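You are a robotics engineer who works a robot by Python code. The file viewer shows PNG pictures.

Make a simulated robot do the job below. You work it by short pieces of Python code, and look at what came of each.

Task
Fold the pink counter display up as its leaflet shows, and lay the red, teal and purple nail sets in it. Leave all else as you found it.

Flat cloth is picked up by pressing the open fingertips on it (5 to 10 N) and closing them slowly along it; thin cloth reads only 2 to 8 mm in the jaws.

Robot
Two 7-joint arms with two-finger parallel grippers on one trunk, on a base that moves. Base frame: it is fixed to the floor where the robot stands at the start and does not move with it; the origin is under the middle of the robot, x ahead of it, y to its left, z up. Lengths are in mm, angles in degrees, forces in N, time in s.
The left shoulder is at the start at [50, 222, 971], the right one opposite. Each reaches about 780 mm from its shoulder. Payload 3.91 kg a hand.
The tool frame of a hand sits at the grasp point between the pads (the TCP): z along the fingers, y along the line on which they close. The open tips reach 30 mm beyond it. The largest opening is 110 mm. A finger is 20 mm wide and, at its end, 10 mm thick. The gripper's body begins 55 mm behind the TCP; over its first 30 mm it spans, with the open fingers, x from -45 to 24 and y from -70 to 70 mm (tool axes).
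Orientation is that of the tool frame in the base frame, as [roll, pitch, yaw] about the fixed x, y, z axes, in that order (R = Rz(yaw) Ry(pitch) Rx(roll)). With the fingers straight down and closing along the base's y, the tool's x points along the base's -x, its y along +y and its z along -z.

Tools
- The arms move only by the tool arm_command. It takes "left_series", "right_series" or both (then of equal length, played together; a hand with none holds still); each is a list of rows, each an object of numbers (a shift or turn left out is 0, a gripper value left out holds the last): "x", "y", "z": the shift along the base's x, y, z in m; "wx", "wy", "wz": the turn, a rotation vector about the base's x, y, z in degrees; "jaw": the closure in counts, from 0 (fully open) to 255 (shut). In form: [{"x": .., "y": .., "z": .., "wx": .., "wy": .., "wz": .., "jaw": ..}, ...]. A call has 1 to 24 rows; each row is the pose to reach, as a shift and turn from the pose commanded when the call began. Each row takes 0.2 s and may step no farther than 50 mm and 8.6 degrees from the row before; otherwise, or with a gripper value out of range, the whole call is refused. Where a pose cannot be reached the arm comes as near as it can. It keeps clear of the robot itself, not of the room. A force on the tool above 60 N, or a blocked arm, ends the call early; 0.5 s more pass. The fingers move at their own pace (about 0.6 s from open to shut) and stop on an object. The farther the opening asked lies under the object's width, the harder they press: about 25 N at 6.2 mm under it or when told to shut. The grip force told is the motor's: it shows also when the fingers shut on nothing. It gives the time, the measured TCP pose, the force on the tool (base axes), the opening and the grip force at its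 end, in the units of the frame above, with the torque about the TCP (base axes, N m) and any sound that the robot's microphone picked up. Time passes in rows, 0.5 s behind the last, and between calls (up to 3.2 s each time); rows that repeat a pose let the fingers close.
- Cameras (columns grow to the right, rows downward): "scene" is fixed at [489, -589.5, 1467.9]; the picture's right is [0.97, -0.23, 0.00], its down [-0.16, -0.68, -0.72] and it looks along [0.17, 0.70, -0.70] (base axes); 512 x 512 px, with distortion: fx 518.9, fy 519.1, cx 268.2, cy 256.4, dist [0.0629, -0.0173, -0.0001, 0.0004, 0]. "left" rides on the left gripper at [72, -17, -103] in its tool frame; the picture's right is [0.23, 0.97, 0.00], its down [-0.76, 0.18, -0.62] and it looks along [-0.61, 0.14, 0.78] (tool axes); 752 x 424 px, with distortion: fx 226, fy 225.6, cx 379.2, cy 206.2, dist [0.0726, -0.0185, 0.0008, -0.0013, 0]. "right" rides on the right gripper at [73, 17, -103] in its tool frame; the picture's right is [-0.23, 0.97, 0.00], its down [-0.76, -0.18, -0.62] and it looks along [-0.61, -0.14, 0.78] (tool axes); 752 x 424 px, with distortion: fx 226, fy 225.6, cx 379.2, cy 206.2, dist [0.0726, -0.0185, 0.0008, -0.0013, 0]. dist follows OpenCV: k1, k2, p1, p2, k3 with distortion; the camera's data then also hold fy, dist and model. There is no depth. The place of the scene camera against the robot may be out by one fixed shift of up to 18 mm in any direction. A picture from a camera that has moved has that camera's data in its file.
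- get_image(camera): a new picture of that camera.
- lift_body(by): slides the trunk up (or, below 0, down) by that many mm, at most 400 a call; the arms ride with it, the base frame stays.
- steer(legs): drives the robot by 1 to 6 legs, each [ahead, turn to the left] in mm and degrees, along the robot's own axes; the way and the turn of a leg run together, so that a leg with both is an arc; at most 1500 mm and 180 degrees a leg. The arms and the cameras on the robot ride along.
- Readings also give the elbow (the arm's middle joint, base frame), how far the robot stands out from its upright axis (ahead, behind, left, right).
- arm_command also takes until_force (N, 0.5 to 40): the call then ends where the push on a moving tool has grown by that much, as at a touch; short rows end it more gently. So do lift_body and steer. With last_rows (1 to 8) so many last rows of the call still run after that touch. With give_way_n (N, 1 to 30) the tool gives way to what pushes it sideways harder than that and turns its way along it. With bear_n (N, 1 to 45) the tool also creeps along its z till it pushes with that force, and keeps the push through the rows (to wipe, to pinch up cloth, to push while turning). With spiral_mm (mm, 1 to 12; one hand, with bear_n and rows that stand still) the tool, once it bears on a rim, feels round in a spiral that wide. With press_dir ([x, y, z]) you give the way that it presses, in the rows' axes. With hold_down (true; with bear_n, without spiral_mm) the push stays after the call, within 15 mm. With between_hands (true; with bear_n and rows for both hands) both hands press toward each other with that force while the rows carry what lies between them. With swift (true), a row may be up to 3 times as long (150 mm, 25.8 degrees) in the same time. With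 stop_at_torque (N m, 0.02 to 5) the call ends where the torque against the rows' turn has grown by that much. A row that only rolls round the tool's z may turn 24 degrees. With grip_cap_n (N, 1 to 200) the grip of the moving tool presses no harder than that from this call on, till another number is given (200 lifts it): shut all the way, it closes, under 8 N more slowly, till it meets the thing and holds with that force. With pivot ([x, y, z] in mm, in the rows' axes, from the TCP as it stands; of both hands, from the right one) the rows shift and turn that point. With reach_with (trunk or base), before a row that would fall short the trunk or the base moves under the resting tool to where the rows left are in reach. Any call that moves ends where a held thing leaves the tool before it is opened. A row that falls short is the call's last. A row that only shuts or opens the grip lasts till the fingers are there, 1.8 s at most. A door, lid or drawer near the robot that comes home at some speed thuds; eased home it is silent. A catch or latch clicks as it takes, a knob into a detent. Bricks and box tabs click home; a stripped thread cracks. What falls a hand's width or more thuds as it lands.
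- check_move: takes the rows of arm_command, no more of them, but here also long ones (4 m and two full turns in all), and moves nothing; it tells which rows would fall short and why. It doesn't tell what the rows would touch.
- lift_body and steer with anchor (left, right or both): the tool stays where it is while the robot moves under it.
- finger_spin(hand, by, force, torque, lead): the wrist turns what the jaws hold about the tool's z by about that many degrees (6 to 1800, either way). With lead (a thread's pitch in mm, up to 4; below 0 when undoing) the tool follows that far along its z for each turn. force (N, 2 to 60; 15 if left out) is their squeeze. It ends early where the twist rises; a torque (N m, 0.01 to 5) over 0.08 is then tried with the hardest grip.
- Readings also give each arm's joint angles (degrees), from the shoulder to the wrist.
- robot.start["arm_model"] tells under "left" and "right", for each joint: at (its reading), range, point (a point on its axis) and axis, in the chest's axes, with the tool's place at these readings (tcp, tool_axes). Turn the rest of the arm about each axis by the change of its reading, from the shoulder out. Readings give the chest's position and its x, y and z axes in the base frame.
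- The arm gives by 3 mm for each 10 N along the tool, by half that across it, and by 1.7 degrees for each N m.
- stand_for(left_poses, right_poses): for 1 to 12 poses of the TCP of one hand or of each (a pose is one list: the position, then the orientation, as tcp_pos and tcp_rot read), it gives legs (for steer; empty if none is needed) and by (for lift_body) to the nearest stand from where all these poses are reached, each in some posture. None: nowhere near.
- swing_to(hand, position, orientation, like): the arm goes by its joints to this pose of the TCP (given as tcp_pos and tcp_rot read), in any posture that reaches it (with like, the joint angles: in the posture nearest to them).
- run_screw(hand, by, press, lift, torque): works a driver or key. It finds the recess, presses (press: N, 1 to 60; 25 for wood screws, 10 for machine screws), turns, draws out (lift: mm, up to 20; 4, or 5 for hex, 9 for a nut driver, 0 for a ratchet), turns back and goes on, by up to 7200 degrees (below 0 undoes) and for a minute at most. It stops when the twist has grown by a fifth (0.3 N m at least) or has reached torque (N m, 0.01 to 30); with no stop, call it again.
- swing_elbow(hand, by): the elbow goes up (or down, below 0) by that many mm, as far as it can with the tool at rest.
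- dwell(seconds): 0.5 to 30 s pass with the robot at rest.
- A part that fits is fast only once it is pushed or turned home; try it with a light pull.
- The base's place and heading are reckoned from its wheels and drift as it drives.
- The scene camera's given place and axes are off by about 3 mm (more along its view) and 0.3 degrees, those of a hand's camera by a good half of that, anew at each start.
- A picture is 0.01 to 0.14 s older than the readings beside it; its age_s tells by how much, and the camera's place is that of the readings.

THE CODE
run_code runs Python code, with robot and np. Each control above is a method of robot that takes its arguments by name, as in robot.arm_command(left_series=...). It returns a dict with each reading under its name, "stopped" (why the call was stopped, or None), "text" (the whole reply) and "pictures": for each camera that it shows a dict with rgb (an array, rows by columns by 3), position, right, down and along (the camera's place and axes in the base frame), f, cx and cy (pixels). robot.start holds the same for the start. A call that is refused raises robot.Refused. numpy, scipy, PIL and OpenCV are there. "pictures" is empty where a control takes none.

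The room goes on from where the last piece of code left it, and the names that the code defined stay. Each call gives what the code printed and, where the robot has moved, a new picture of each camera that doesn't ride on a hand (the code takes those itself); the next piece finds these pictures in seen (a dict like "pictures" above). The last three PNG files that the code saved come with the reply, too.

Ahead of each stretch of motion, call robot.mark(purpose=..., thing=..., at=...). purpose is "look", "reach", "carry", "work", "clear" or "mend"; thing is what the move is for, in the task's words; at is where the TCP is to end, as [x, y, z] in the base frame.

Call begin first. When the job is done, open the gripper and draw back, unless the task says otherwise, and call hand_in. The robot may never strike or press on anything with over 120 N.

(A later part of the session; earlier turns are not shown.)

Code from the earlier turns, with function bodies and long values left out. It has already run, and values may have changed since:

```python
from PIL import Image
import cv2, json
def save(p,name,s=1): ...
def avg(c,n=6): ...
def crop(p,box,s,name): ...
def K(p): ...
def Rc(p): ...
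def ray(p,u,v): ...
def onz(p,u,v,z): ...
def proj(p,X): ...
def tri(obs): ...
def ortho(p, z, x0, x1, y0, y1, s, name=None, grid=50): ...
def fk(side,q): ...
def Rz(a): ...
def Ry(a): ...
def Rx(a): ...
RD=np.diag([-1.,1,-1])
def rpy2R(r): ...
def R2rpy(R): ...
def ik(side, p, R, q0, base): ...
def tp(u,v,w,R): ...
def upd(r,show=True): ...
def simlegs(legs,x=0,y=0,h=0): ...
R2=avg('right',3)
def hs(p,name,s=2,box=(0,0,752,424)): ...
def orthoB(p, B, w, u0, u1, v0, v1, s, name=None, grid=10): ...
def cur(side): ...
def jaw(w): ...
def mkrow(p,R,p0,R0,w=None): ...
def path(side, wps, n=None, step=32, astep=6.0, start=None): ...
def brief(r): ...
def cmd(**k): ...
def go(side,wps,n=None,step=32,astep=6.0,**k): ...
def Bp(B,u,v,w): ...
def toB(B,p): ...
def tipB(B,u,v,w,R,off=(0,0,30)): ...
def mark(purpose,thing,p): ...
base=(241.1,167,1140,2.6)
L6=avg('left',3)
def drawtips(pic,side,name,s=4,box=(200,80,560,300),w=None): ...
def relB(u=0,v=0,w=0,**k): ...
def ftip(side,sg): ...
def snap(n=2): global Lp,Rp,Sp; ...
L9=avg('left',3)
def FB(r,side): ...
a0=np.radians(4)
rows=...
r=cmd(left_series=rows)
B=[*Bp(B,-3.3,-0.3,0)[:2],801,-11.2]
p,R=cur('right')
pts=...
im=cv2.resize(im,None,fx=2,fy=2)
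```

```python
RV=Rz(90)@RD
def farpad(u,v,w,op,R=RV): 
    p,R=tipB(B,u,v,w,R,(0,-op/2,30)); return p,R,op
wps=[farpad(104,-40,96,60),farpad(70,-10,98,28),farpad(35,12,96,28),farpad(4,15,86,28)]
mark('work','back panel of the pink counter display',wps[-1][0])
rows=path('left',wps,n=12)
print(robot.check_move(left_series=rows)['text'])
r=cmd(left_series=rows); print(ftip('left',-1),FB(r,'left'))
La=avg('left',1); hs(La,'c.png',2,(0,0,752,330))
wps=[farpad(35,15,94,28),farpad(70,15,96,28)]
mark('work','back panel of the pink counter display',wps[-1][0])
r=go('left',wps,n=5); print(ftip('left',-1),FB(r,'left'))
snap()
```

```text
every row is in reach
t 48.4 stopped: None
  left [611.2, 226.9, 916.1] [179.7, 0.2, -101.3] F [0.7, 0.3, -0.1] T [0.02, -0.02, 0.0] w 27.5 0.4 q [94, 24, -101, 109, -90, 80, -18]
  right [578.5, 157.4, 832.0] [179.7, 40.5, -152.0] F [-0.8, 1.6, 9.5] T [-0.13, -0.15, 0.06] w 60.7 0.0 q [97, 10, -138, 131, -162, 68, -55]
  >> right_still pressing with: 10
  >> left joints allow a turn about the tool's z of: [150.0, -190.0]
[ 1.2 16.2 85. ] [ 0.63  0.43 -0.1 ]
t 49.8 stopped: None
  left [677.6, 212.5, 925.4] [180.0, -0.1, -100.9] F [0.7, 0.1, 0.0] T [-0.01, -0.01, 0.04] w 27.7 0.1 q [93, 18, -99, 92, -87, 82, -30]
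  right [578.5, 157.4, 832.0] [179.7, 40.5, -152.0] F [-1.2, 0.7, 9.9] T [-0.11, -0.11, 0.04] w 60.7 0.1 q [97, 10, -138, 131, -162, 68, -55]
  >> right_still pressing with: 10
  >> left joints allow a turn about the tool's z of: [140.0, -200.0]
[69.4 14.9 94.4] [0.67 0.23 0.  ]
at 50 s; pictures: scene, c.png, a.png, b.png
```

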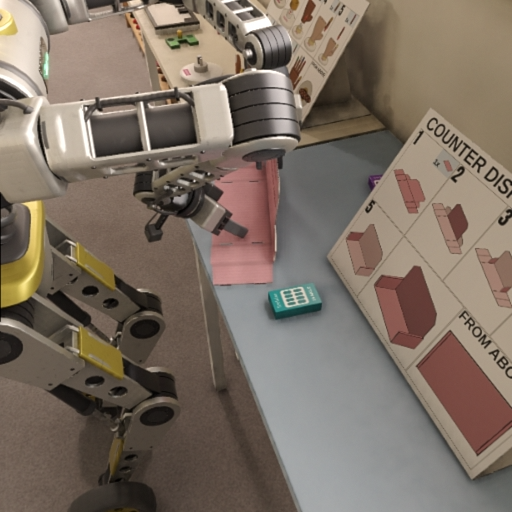

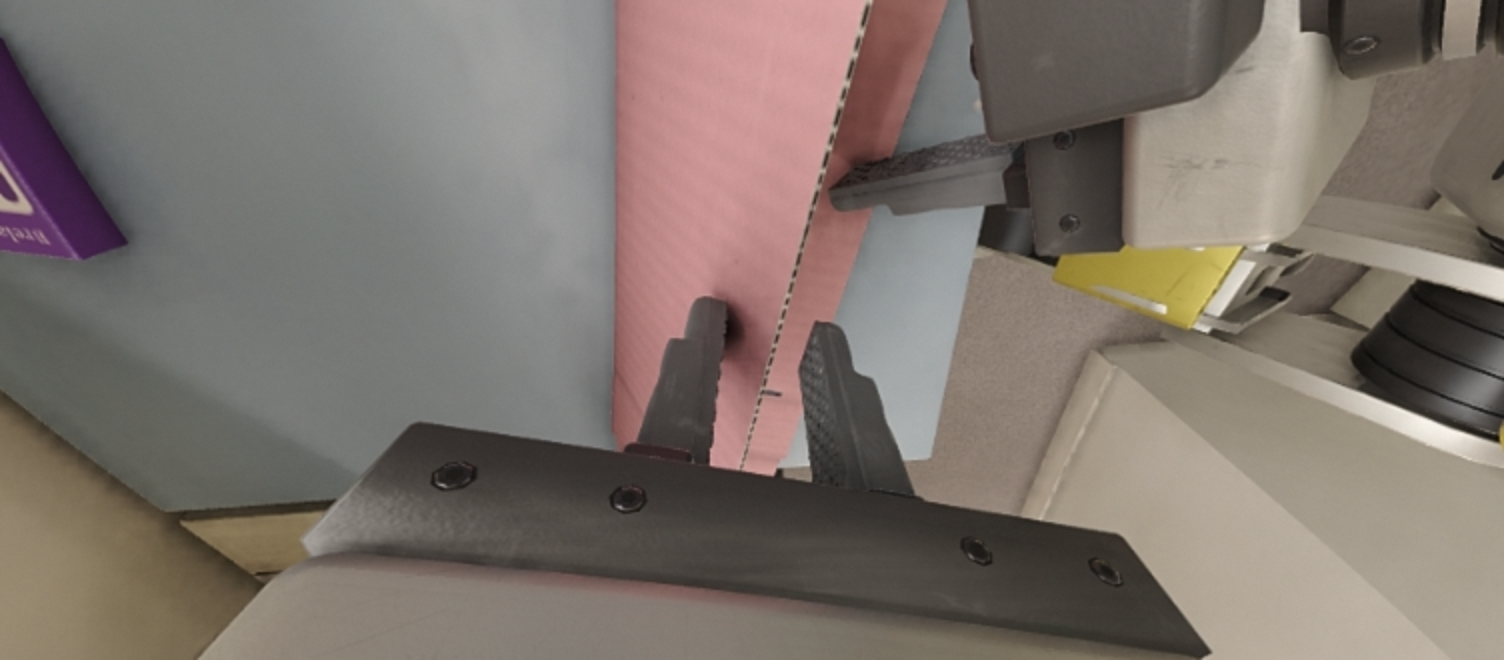

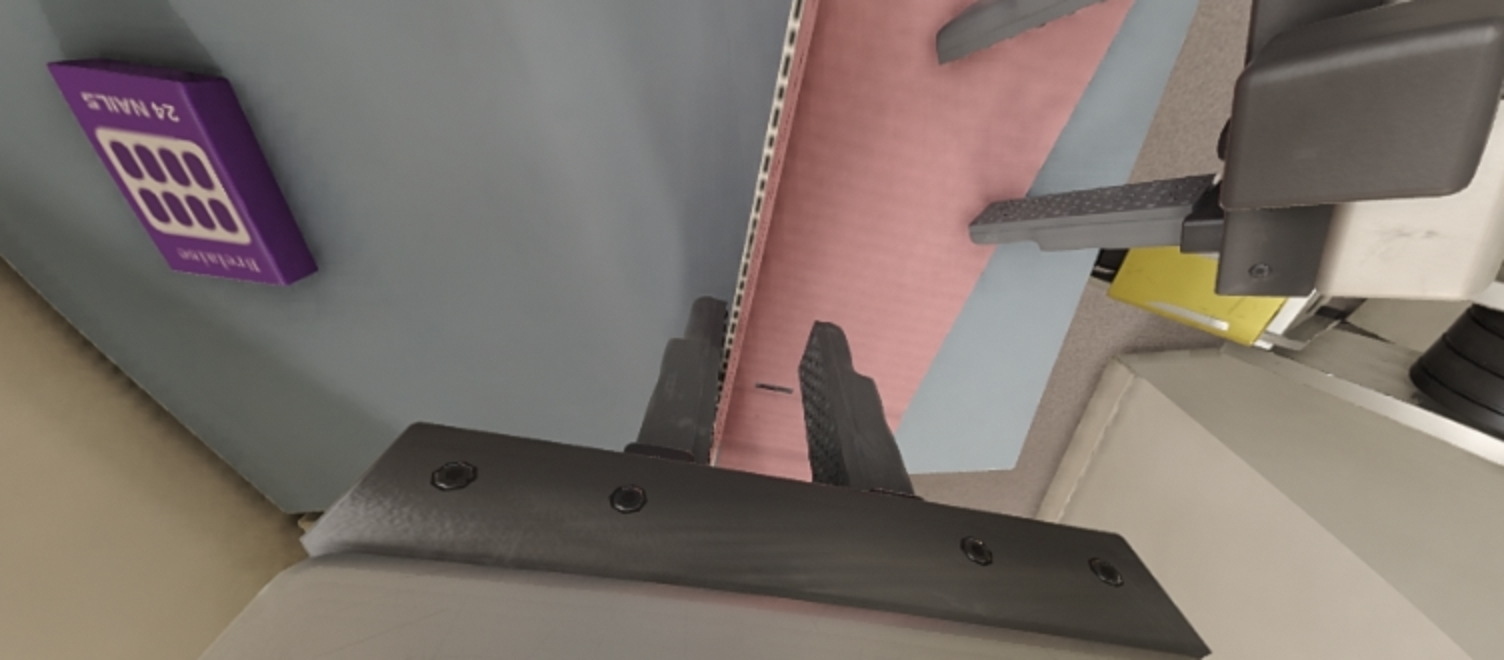

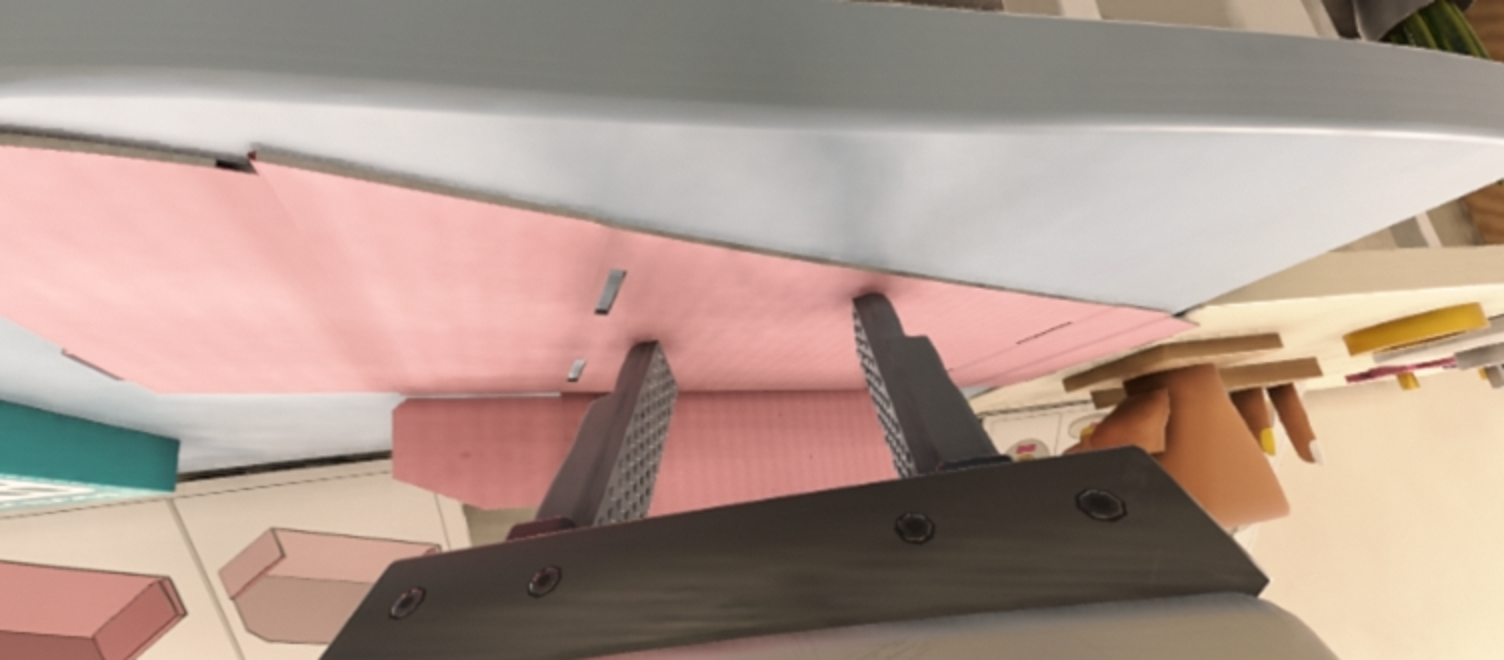

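```python
Lp=avg('left',4)
a=orthoB(Lp,B,125,20,100,-70,50,8);b=orthoB(Lp,B,1.5,-80,80,-80,160,4)
Image.fromarray(np.vstack([a,b])).save('a.png')
hs(Lp,'b.png',6,(300,90,470,250))
orthoB(Rp,B,3.5,-80,80,-220,220,3.4,'c.png');
print(toB(B,Lp['position']))
```

```text
[ 74.22527494 -57.18239347 227.1       ]
at 50 s; pictures: a.png, b.png, c.png
```

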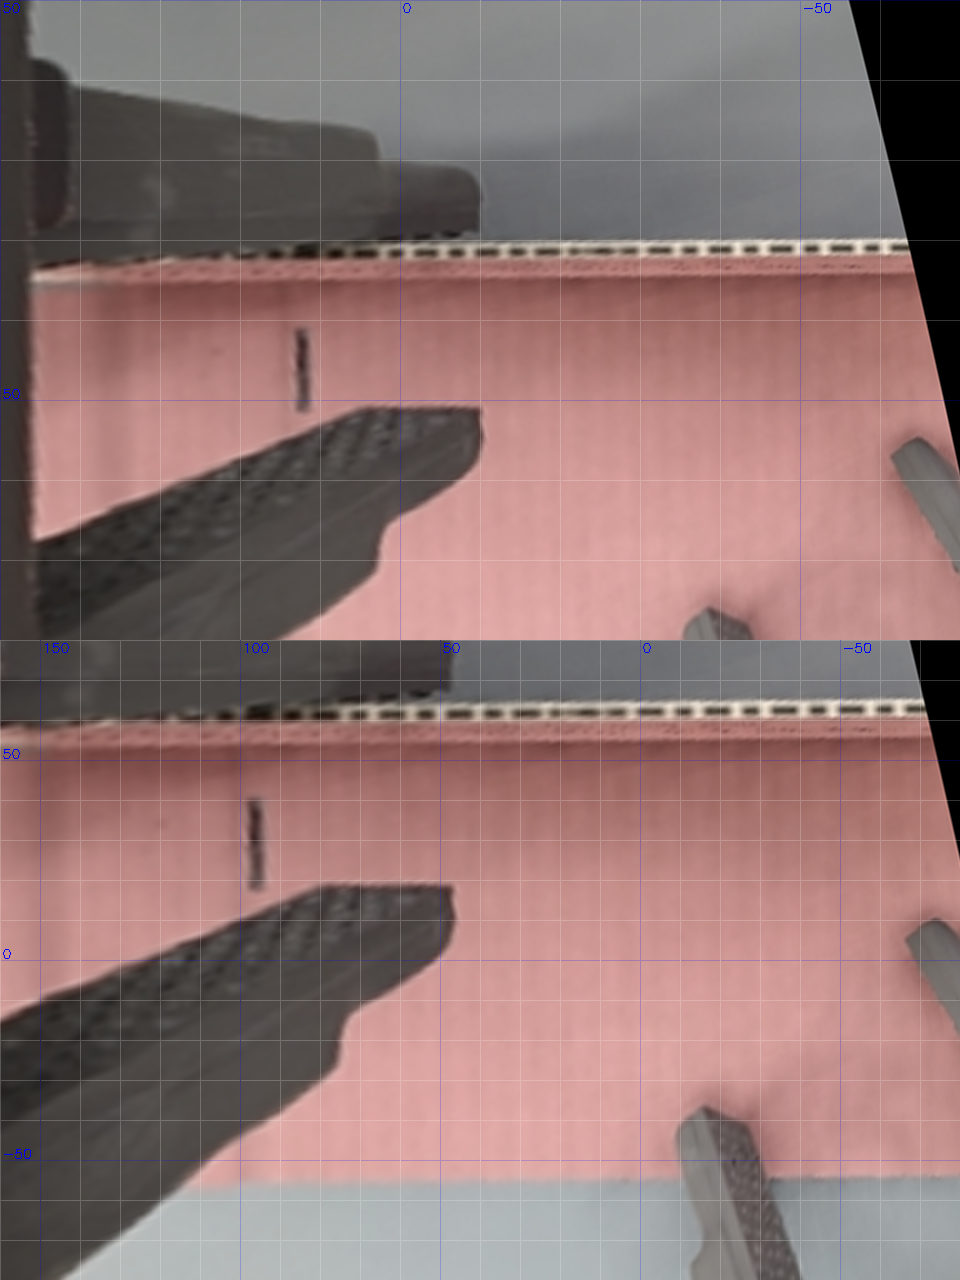

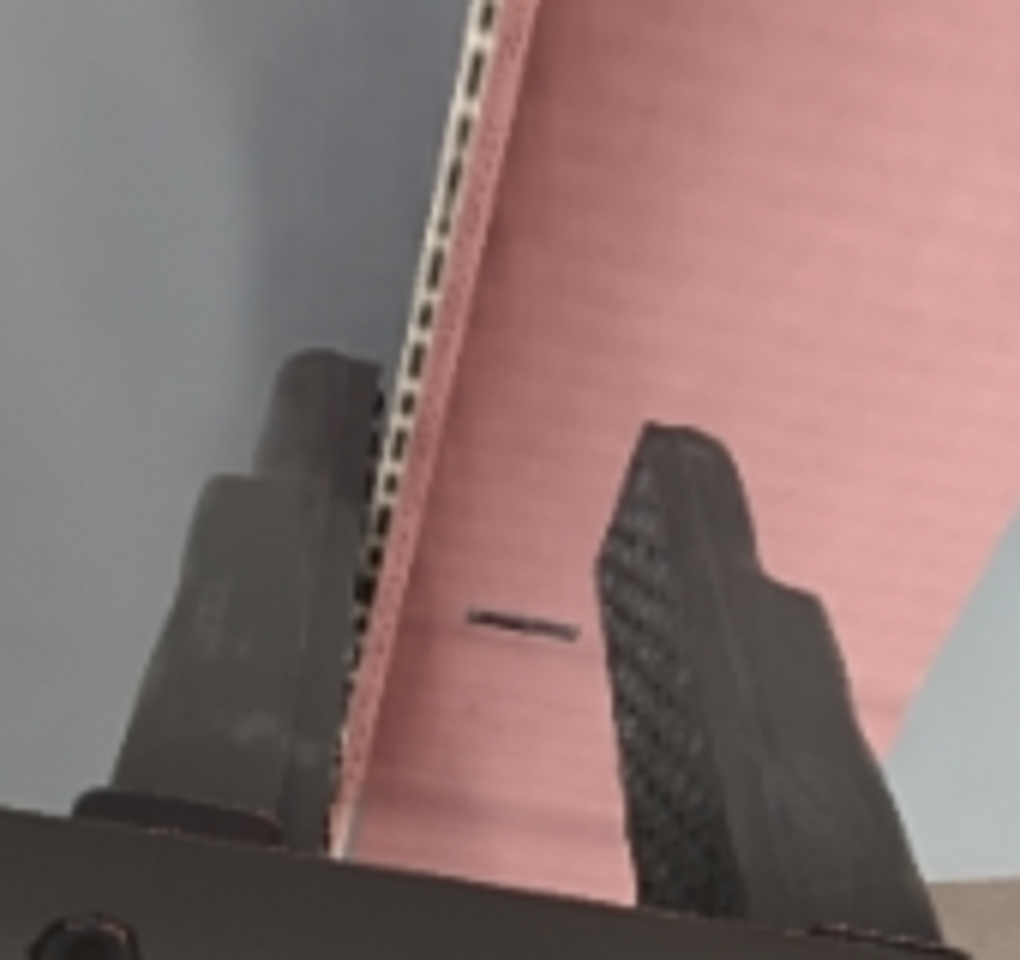

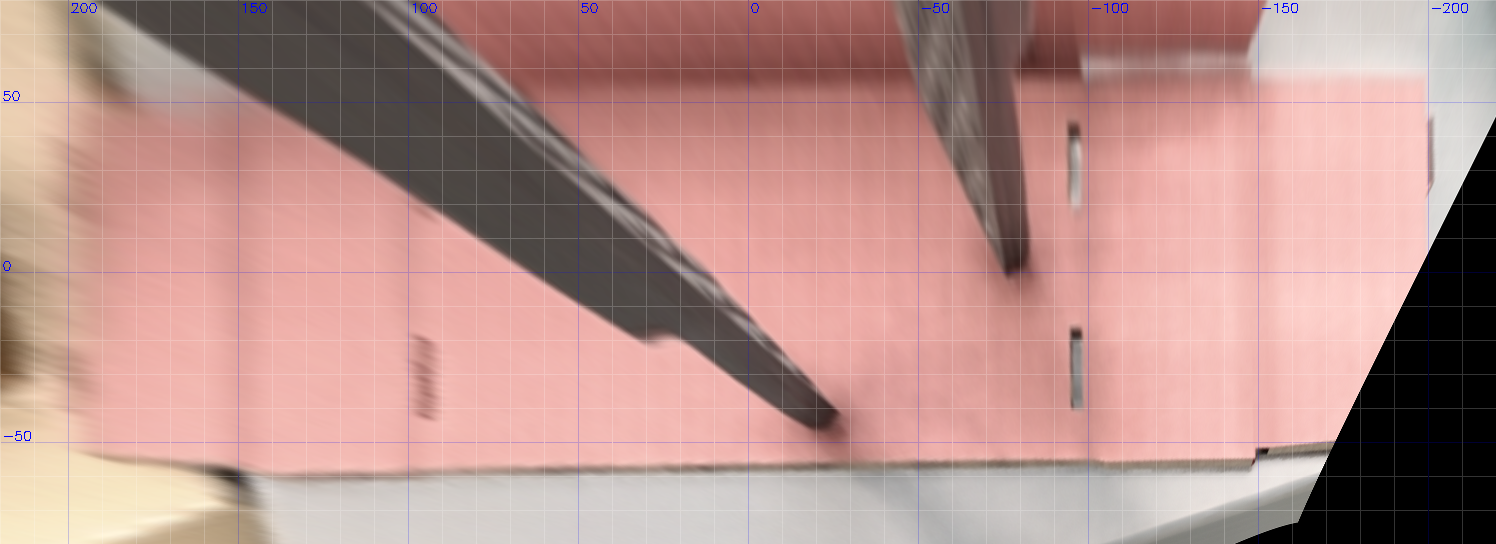

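```python
B=[*Bp(B,-0.5,0,0)[:2],801,-10.4];print(B)
mark('clear','back panel of the pink counter display',cur('left')[0])
r=cmd(left_series=[dict(jaw=jaw(90))]); print(ftip('left',-1),FB(r,'left'))
snap(); orthoB(Lp,B,123,20,130,-70,50,8,'c.png');
```

```text
[np.float64(619.7046414094757), np.float64(208.8075789652532), 801, -10.4]
t 50.6 stopped: None
  left [678.3, 211.9, 926.1] [-179.9, -0.1, -100.9] F [-0.2, 0.0, -0.7] T [0.01, -0.01, 0.0] w 90.0 0.0 q [93, 18, -99, 92, -87, 82, -30]
  right [578.5, 157.4, 832.0] [179.7, 40.5, -152.0] F [-1.6, 1.0, 8.7] T [-0.09, -0.14, 0.02] w 60.7 0.0 q [97, 10, -138, 131, -162, 68, -55]
  >> left_mean force: [0.09, -0.43, 0.02]
  >> right_mean force: [-1.54, 1.47, 9.03]
  >> right_still pressing with: 10
  >> left joints allow a turn about the tool's z of: [140.0, -200.0]
[102.1  13.2  95.2] [ 0.17 -0.41  0.02]
at 51 s; pictures: scene, a.png, b.png, c.png
```

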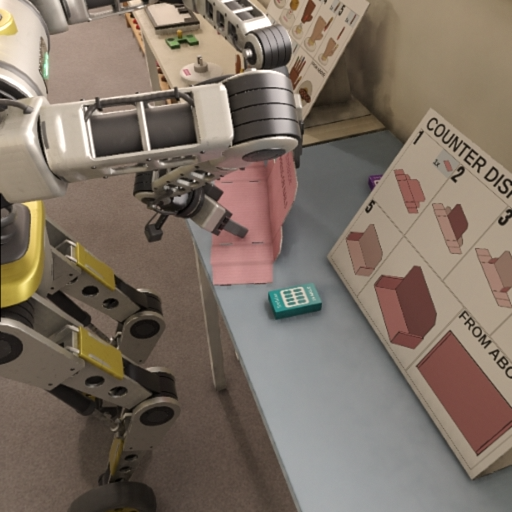

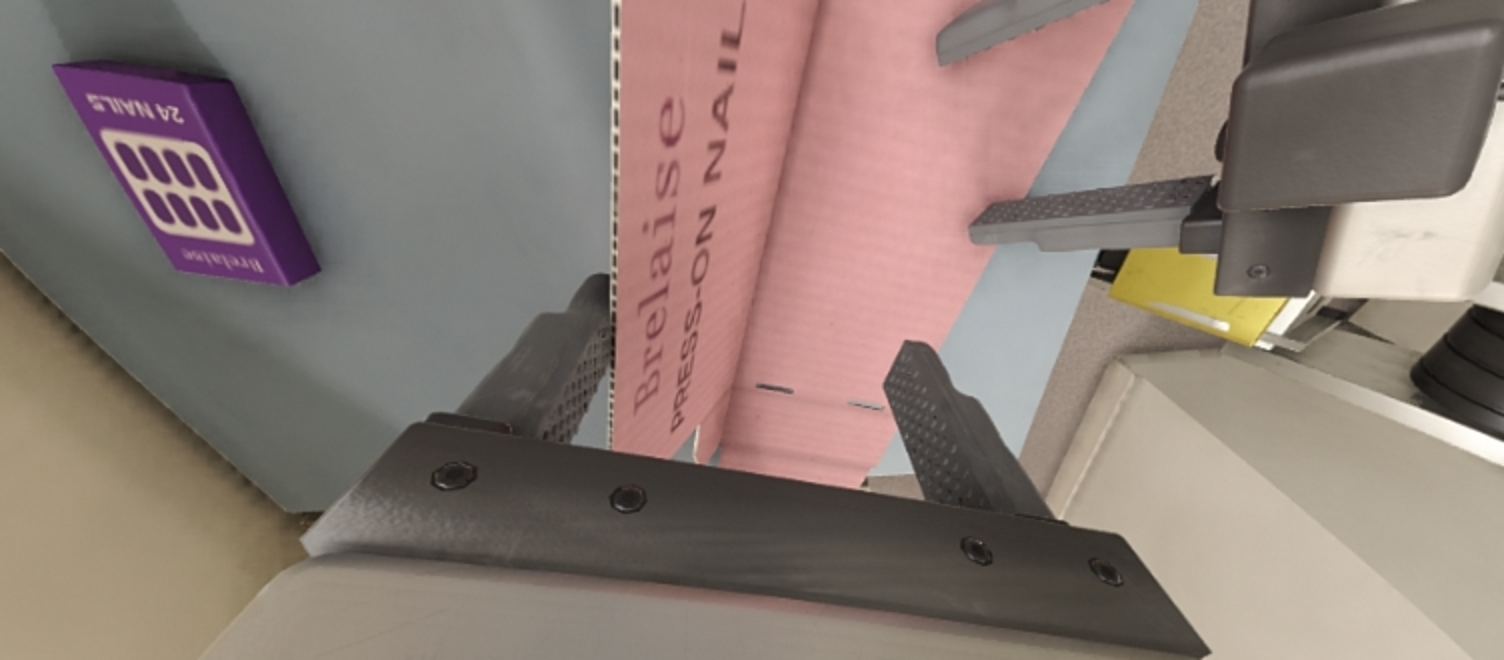

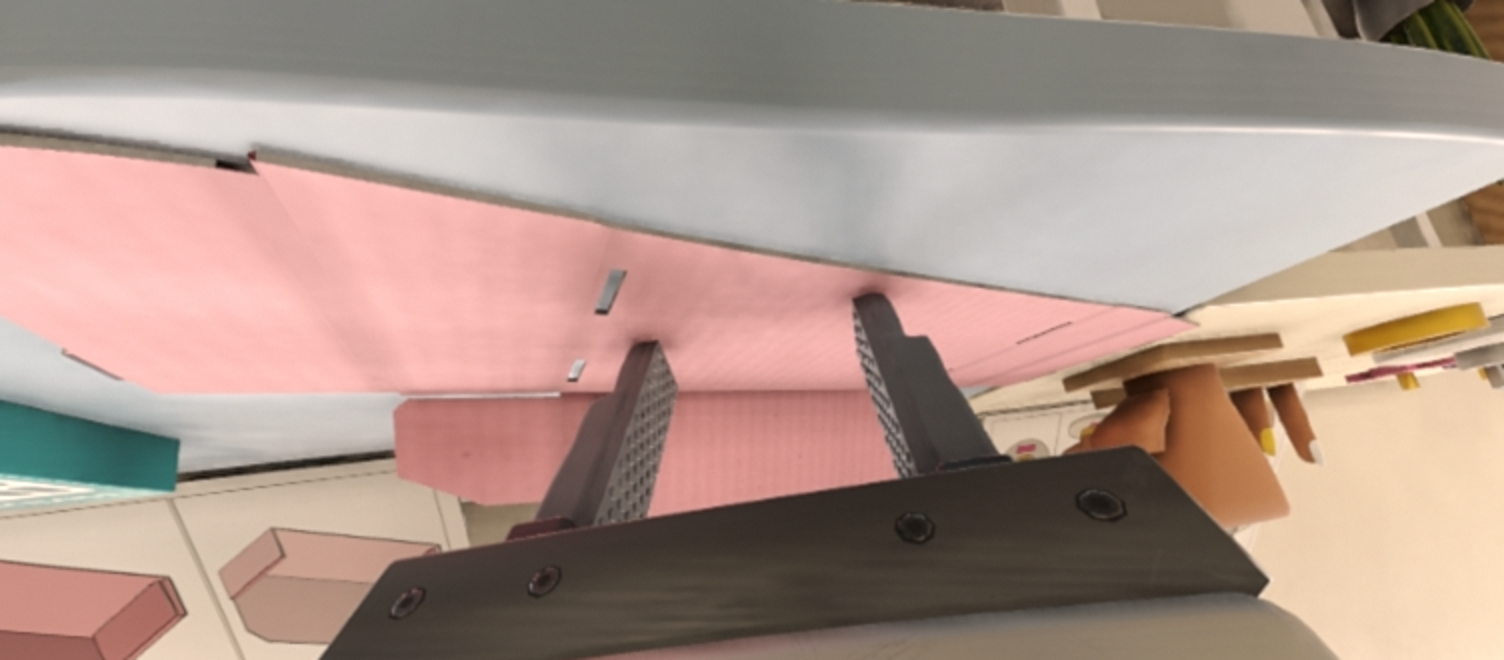

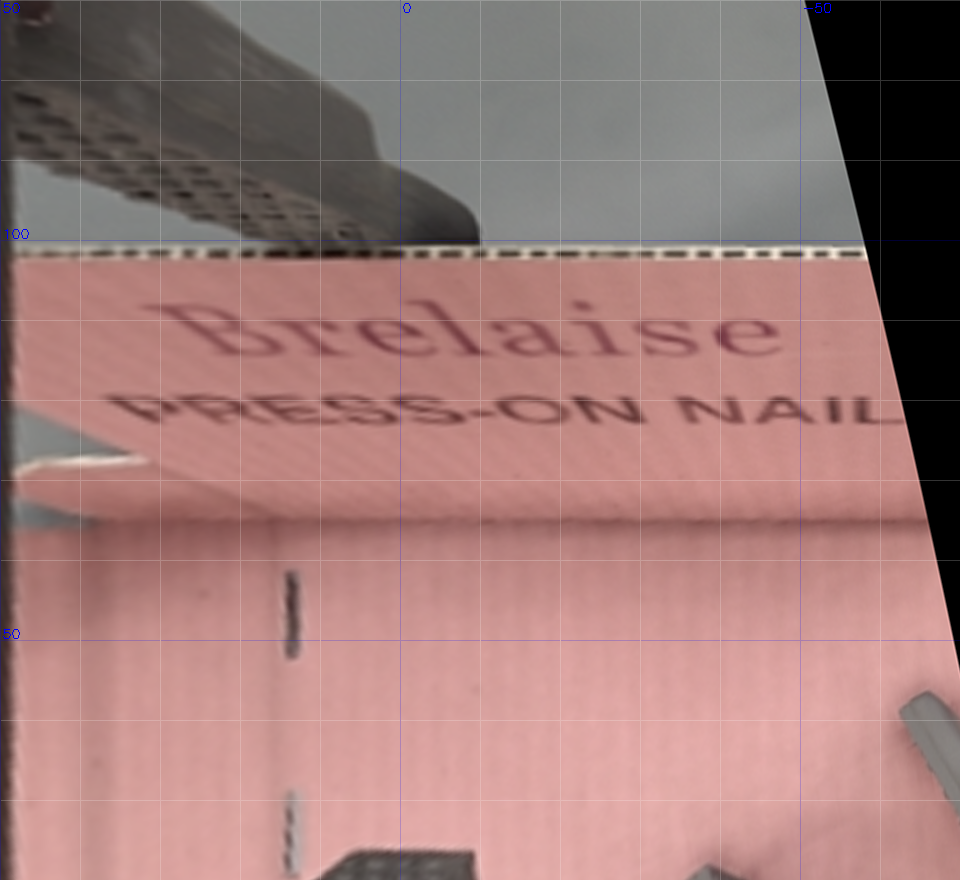

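```python
a=ortho(La,801,470,720,-60,480,2.4,grid=10*5);b=ortho(L6,801,570,720,-60,480,2.4);c=ortho(L9,801,470,720,-60,480,2.4)
Image.fromarray(np.vstack([a,b])).save('a.png')
d=ortho(R2,801,470,720,-160,380,2.4)
Image.fromarray(np.vstack([c,d])).save('b.png')
```

```text
at 51 s; pictures: a.png, b.png
```

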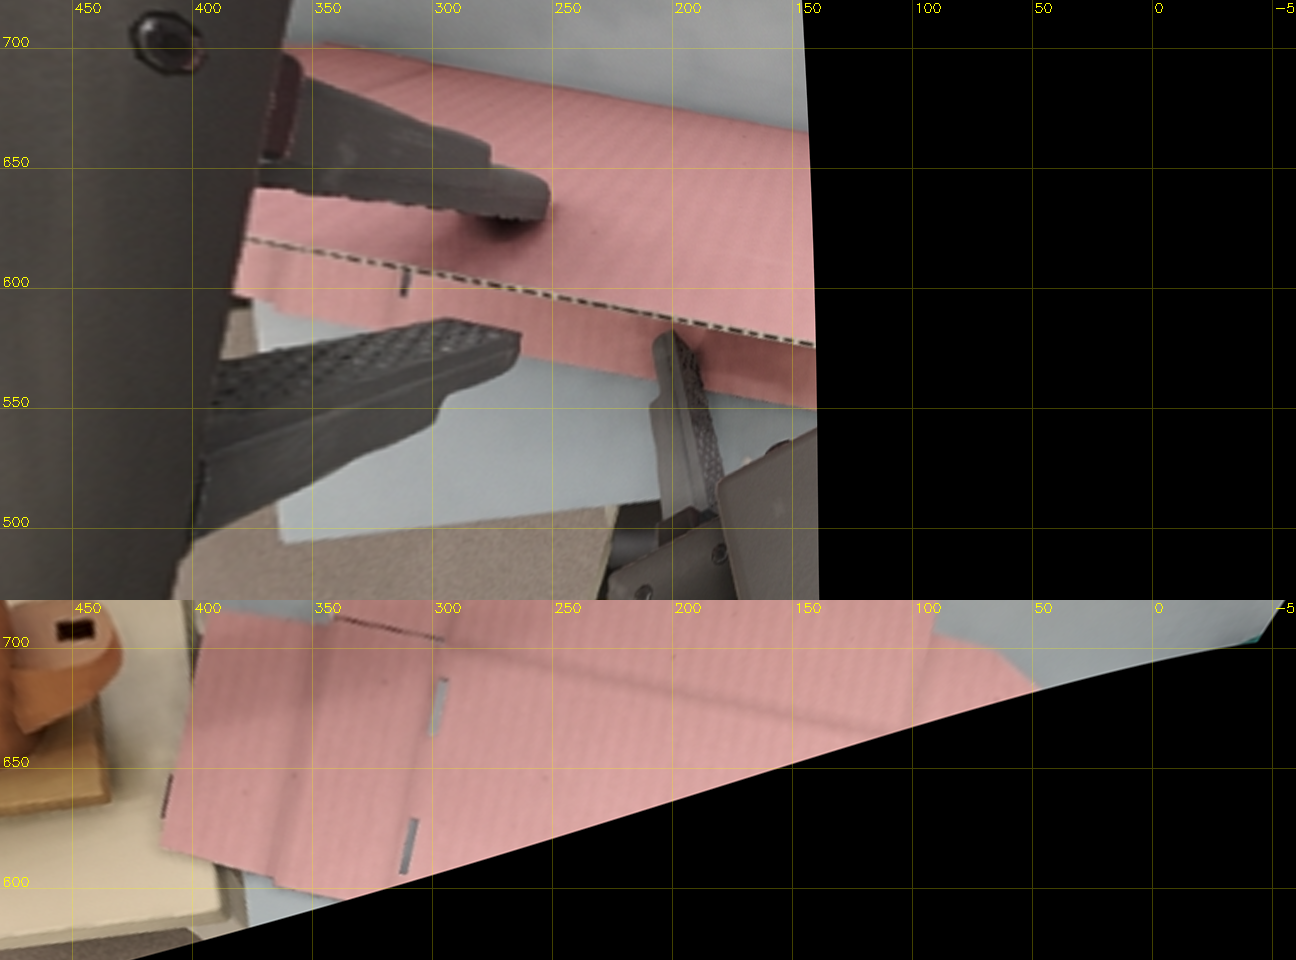

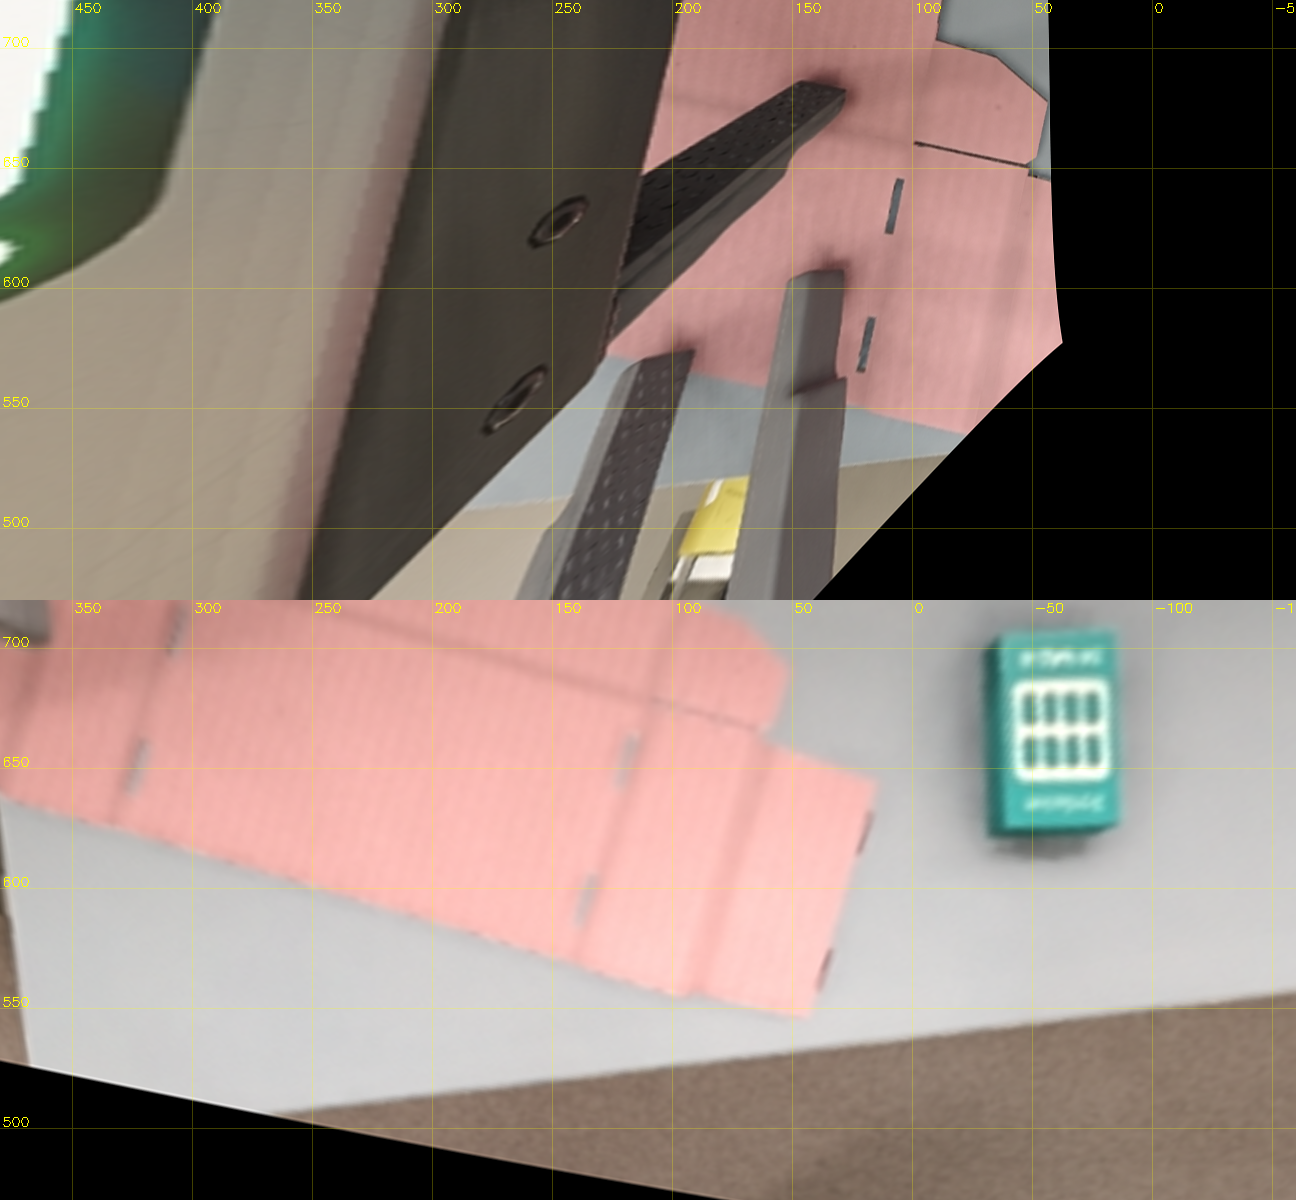

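```python
pg,Rg=tipB(B,57,40,93,RV)
mark('reach','back panel of the pink counter display',pg)
rows=path('left',[(pg,Rg,10)],n=5); rows.append(dict(rows[-1],jaw=255))
r=cmd(left_series=rows); print(ftip('left',-1),FB(r,'left'))
snap()
B1=[574,207,801,-7]
RE=Rx(25)@Ry(-25)@RD
print(RE.round(2))
pe,Re=tipB(B1,86,-137,16,RE)
p0,R0_=cur('right')
wr=[(p0+[-12,-25,45],Rz(-8)@R0_,30),(*tipB(B1,45,-140,68,RE),0),(*tipB(B1,84,-140,55,RE),0),(pe,Re,0)]
rowsR=path('right',wr,n=13)
pl,Rl=cur('left'); pl2=Bp(B1,*toB(B,pl)); Rl2=Rz(B1[3]-B[3])@Rl
rowsL=[{},{}]+path('left',[((pl+pl2)/2+[0,0,1.5],Rz((B1[3]-B[3])/2)@Rl),(pl2+[0,0,0.5],Rl2)],n=6); rowsL+=[rowsL[-1]]*(13-len(rowsL))
print(robot.check_move(left_series=rowsL,right_series=rowsR)['text'])
```

```text
t 53.0 stopped: None
  left [683.5, 236.7, 923.6] [179.6, -0.2, -100.8] F [-1.8, -0.8, 0.5] T [0.06, 0.24, -0.02] w 1.4 25.1 q [94, 22, -100, 93, -87, 81, -33]
  right [578.8, 157.3, 832.0] [179.6, 40.5, -152.2] F [-0.9, 1.9, 9.0] T [-0.13, -0.19, 0.03] w 60.7 0.0 q [97, 10, -138, 130, -162, 68, -54]
  >> right_still pressing with: 10
  >> left joints allow a turn about the tool's z of: [140.0, -200.0]
[58.2 38.8 92.6] [-1.63 -1.11  0.5 ]
[[-0.91  0.    0.42]
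 [ 0.18  0.91  0.38]
 [-0.38  0.42 -0.82]]
right hand would fall short: row 6, 7 (row 6: joint 4 at its end (1 is at the shoulder); short by 6.0 mm and 3.0 degrees; another posture of the arm reaches the last pose; with reach_with the robot looks for a place from which the rows are in reach)
at 53 s; pictures: scene, a.png, b.png
```

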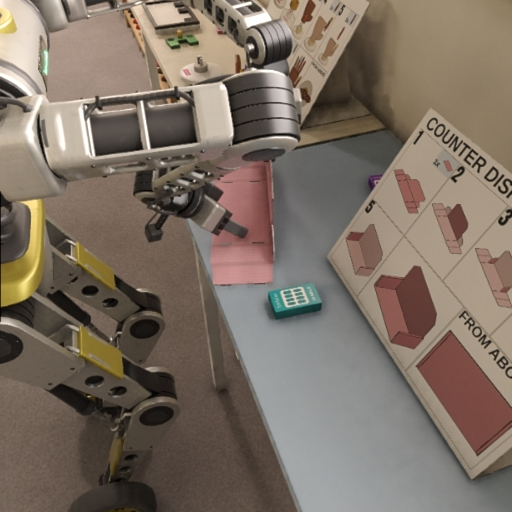

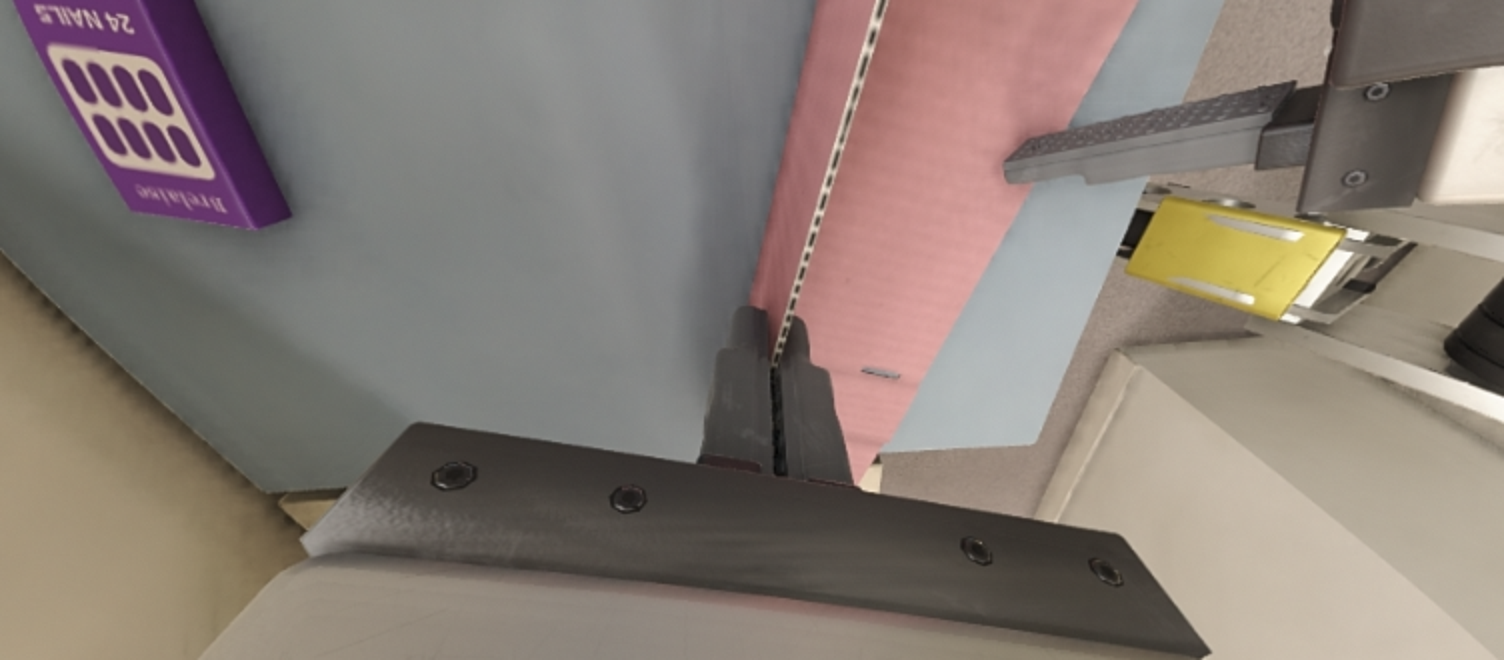

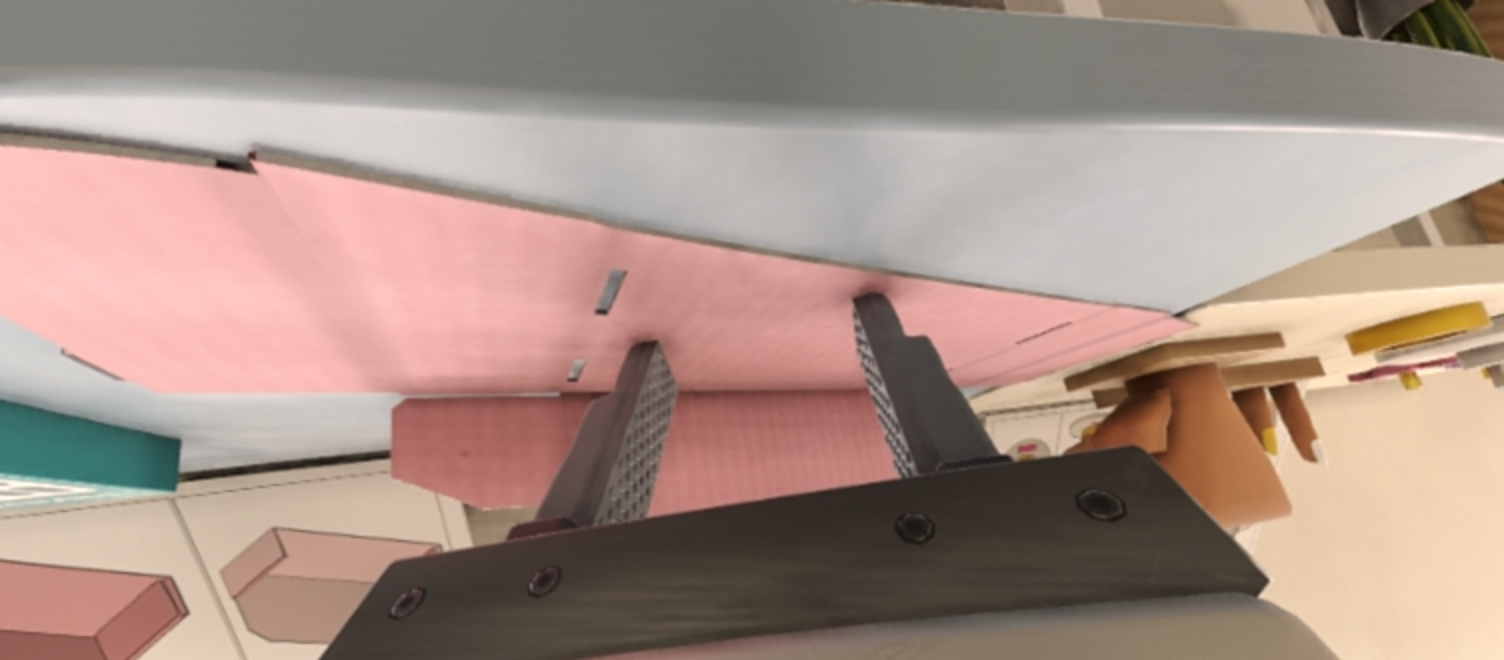

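```python
tests=[('right',(84,-140,55,Rx(20)@Ry(-8)@RD)),('right',(80,-137,16,Rx(20)@Ry(-10)@RD)),('right',(20,-99,16,Rx(20)@Ry(-22)@RD)),('right',(34,-70,16,Rx(20)@Ry(-25)@RD)),
('right',(-42,-200,-14,Rx(35)@RD)),('right',(-30,-160,62,Rx(35)@RD)),('right',(-10,-90,50,Rx(25)@RD)),('right',(-10,-98,8,RD)),
('left',(80,137,16,Rx(-10)@Ry(-10)@RD)),('left',(25,70,8,Rx(-10)@Ry(-25)@RD)),('left',(-42,200,-14,Rx(-35)@RD)),('left',(-30,160,62,Rx(-35)@RD)),('left',(-10,90,50,Rx(-25)@RD)),('left',(-10,98,8,RD)),
('right',(25,70,8,Rx(35)@Ry(-25)@RD)),('right',(-10,-10,8,Rx(35)@Ry(-20)@RD)),('right',(80,137,16,Rx(0)@Ry(-25)@RD))]
for bs in [base,(base[0]-80,base[1]-3.6,1140,2.6)]:
    print(bs)
    for s,t in tests:
        q,e,m,el=ik(s,*tipB(B1,*t),np.array([90,30,-105,115,-105,80,-90.]),bs); print('  ',s,t[:3],q.round(),round(e,1),round(m))
```

```text
(241.1, 167, 1140, 2.6)
   right (84, -140, 55) [  74.   55.  -89.  123. -108.   64.  -99.] 0.0 21
   right (80, -137, 16) [  68.   54.  -90.  123. -118.   61.  -96.] 0.0 21
   right (20, -99, 16) [  67.   44. -101.  137. -149.   73.  -65.] 0.0 7
   right (34, -70, 16) [  74.   36. -107.  133. -150.   73.  -57.] 0.0 11
   right (-42, -200, -14) [  45.   80.  -88.  134. -108.   35. -121.] 0.0 10
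   right (-30, -160, 62) [  59.   76.  -84.  142. -103.   47. -108.] 0.0 2
   right (-10, -90, 50) [  69.   50.  -89.  133. -112.   63.  -87.] 0.0 11
   right (-10, -98, 8) [  81.   29. -104.  122. -107.   79.  -75.] 0.0 22
   left (80, 137, 16) [  77.   48.  -95.  109. -106.   65. -126.] 0.0 35
   left (25, 70, 8) [  69.   46.  -99.  130. -142.   68.  -93.] 0.0 14
   left (-42, 200, -14) [  11.   64.  -29.  110.  -86.   73. -166.] 0.0 6
   left (-30, 160, 62) [  31.   68.  -41.  119.  -81.   74. -151.] 0.0 21
   left (-10, 90, 50) [  70.   57.  -86.  122.  -91.   65. -128.] 0.0 22
   left (-10, 98, 8) [  80.   40. -102.  120. -106.   78. -107.] 0.0 24
   right (25, 70, 8) [  75.   13. -112.  116. -159.   63.  -37.] 0.0 5
   right (-10, -10, 8) [  51.   35.  -93.  132. -162.   67.  -62.] 0.0 2
   right (80, 137, 16) [  76.  -16. -100.   71. -125.   85.  -78.] 0.0 7
(161.1, 163.4, 1140, 2.6)
   right (84, -140, 55) [  77.   47.  -89.  104. -100.   63. -111.] 0.0 40
   right (80, -137, 16) [  73.   46.  -91.  104. -108.   58. -108.] 0.0 40
   right (20, -99, 16) [  71.   43.  -98.  122. -138.   64.  -76.] 0.0 22
   right (34, -70, 16) [  75.   36. -102.  118. -141.   64.  -70.] 0.0 23
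   right (-42, -200, -14) [  53.   71.  -85.  120.  -94.   41. -130.] 0.0 24
   right (-30, -160, 62) [  64.   67.  -82.  125.  -92.   51. -118.] 0.0 19
   right (-10, -90, 50) [  73.   45.  -88.  116. -101.   62. -100.] 0.0 28
   right (-10, -98, 8) [  82.   28. -101.  105. -102.   77.  -91.] 0.0 38
   left (80, 137, 16) [  79.   39.  -94.   88.  -97.   64. -139.] 0.0 33
   left (25, 70, 8) [  74.   42.  -99.  114. -131.   60. -104.] 0.0 30
   left (-42, 200, -14) [  32.   55.  -42.   92.  -85.   79. -169.] 0.0 3
   left (-30, 160, 62) [  46.   57.  -51.  101.  -80.   80. -156.] 0.0 16
   left (-10, 90, 50) [  71.   48.  -82.  103.  -85.   70. -139.] 0.0 33
   left (-10, 98, 8) [  82.   35. -101.  102. -100.   77. -121.] 0.0 38
   right (25, 70, 8) [  73.   16. -104.  102. -151.   53.  -54.] 0.0 13
   right (-10, -10, 8) [  56.   34.  -88.  119. -149.   58.  -71.] 0.0 15
   right (80, 137, 16) [  75.  -21.  -97.   48. -125.   77.  -95.] 0.0 2
at 53 s; pictures: none, as the robot has not moved
```

```python
pl,Rl=cur('left'); gB=toB(B,pl); gR=Rz(-B[3])@Rl; print(gB)
mark('carry','pink counter display',Bp(B1,*gB))
p0,R0_=cur('right')
rowsR=path('right',[(p0+[0,-40,60],Rz(5)@Rx(8)@Ry(-26)@RD,0)],n=6)
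rowsL=[{}]+path('left',[(pl+[0,0,4],Rz(3.4)@Rl)],n=5)
t=robot.check_move(left_series=rowsL,right_series=rowsR)['text'];print(t)
assert 'every row' in t
cmd(left_series=rowsL,right_series=rowsR)
r=upd(robot.steer(legs=[[-48,0]]),False);brief(r);print(r['chest position'],r['robot x, y, heading'])
print(toB(B1,cur('left')[0]))
snap()
```

```text
[ 57.71217868  38.95047319 122.6       ]
every row is in reach
t 55.4 stopped: None
  left [684.9, 236.9, 927.4] [179.9, -0.3, -97.3] F [-0.6, 0.5, 0.1] T [0.01, -0.01, 0.0] w 1.4 25.1 q [94, 22, -100, 93, -86, 82, -29]
  right [578.0, 116.2, 887.7] [170.6, 25.3, -179.1] F [0.0, -0.1, -0.4] T [-0.01, -0.01, -0.04] w 0.2 17.3 q [104, 26, -124, 137, -132, 65, -57]
  >> left joints allow a turn about the tool's z of: [140.0, -200.0]
  >> right joints allow a turn about the tool's z of: [290.0, -150.0]
t 56.5 stopped: None
  left [636.5, 234.9, 926.7] [179.9, -0.3, -97.2] F [-0.3, 0.1, 0.5] T [0.04, 0.09, -0.03] w 1.4 25.1 q [94, 22, -100, 93, -86, 82, -29]
  right [529.8, 113.7, 887.5] [170.6, 25.4, -179.1] F [-0.3, -0.5, -0.1] T [-0.02, 0.01, 0.02] w 0.2 17.3 q [104, 26, -124, 137, -132, 65, -57]
[193.7, 164.5, 1140.3] [196.5, 166.3, 2.7]
[ 58.6339798   35.30887159 125.7       ]
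at 57 s; pictures: scene, a.png, b.png
```

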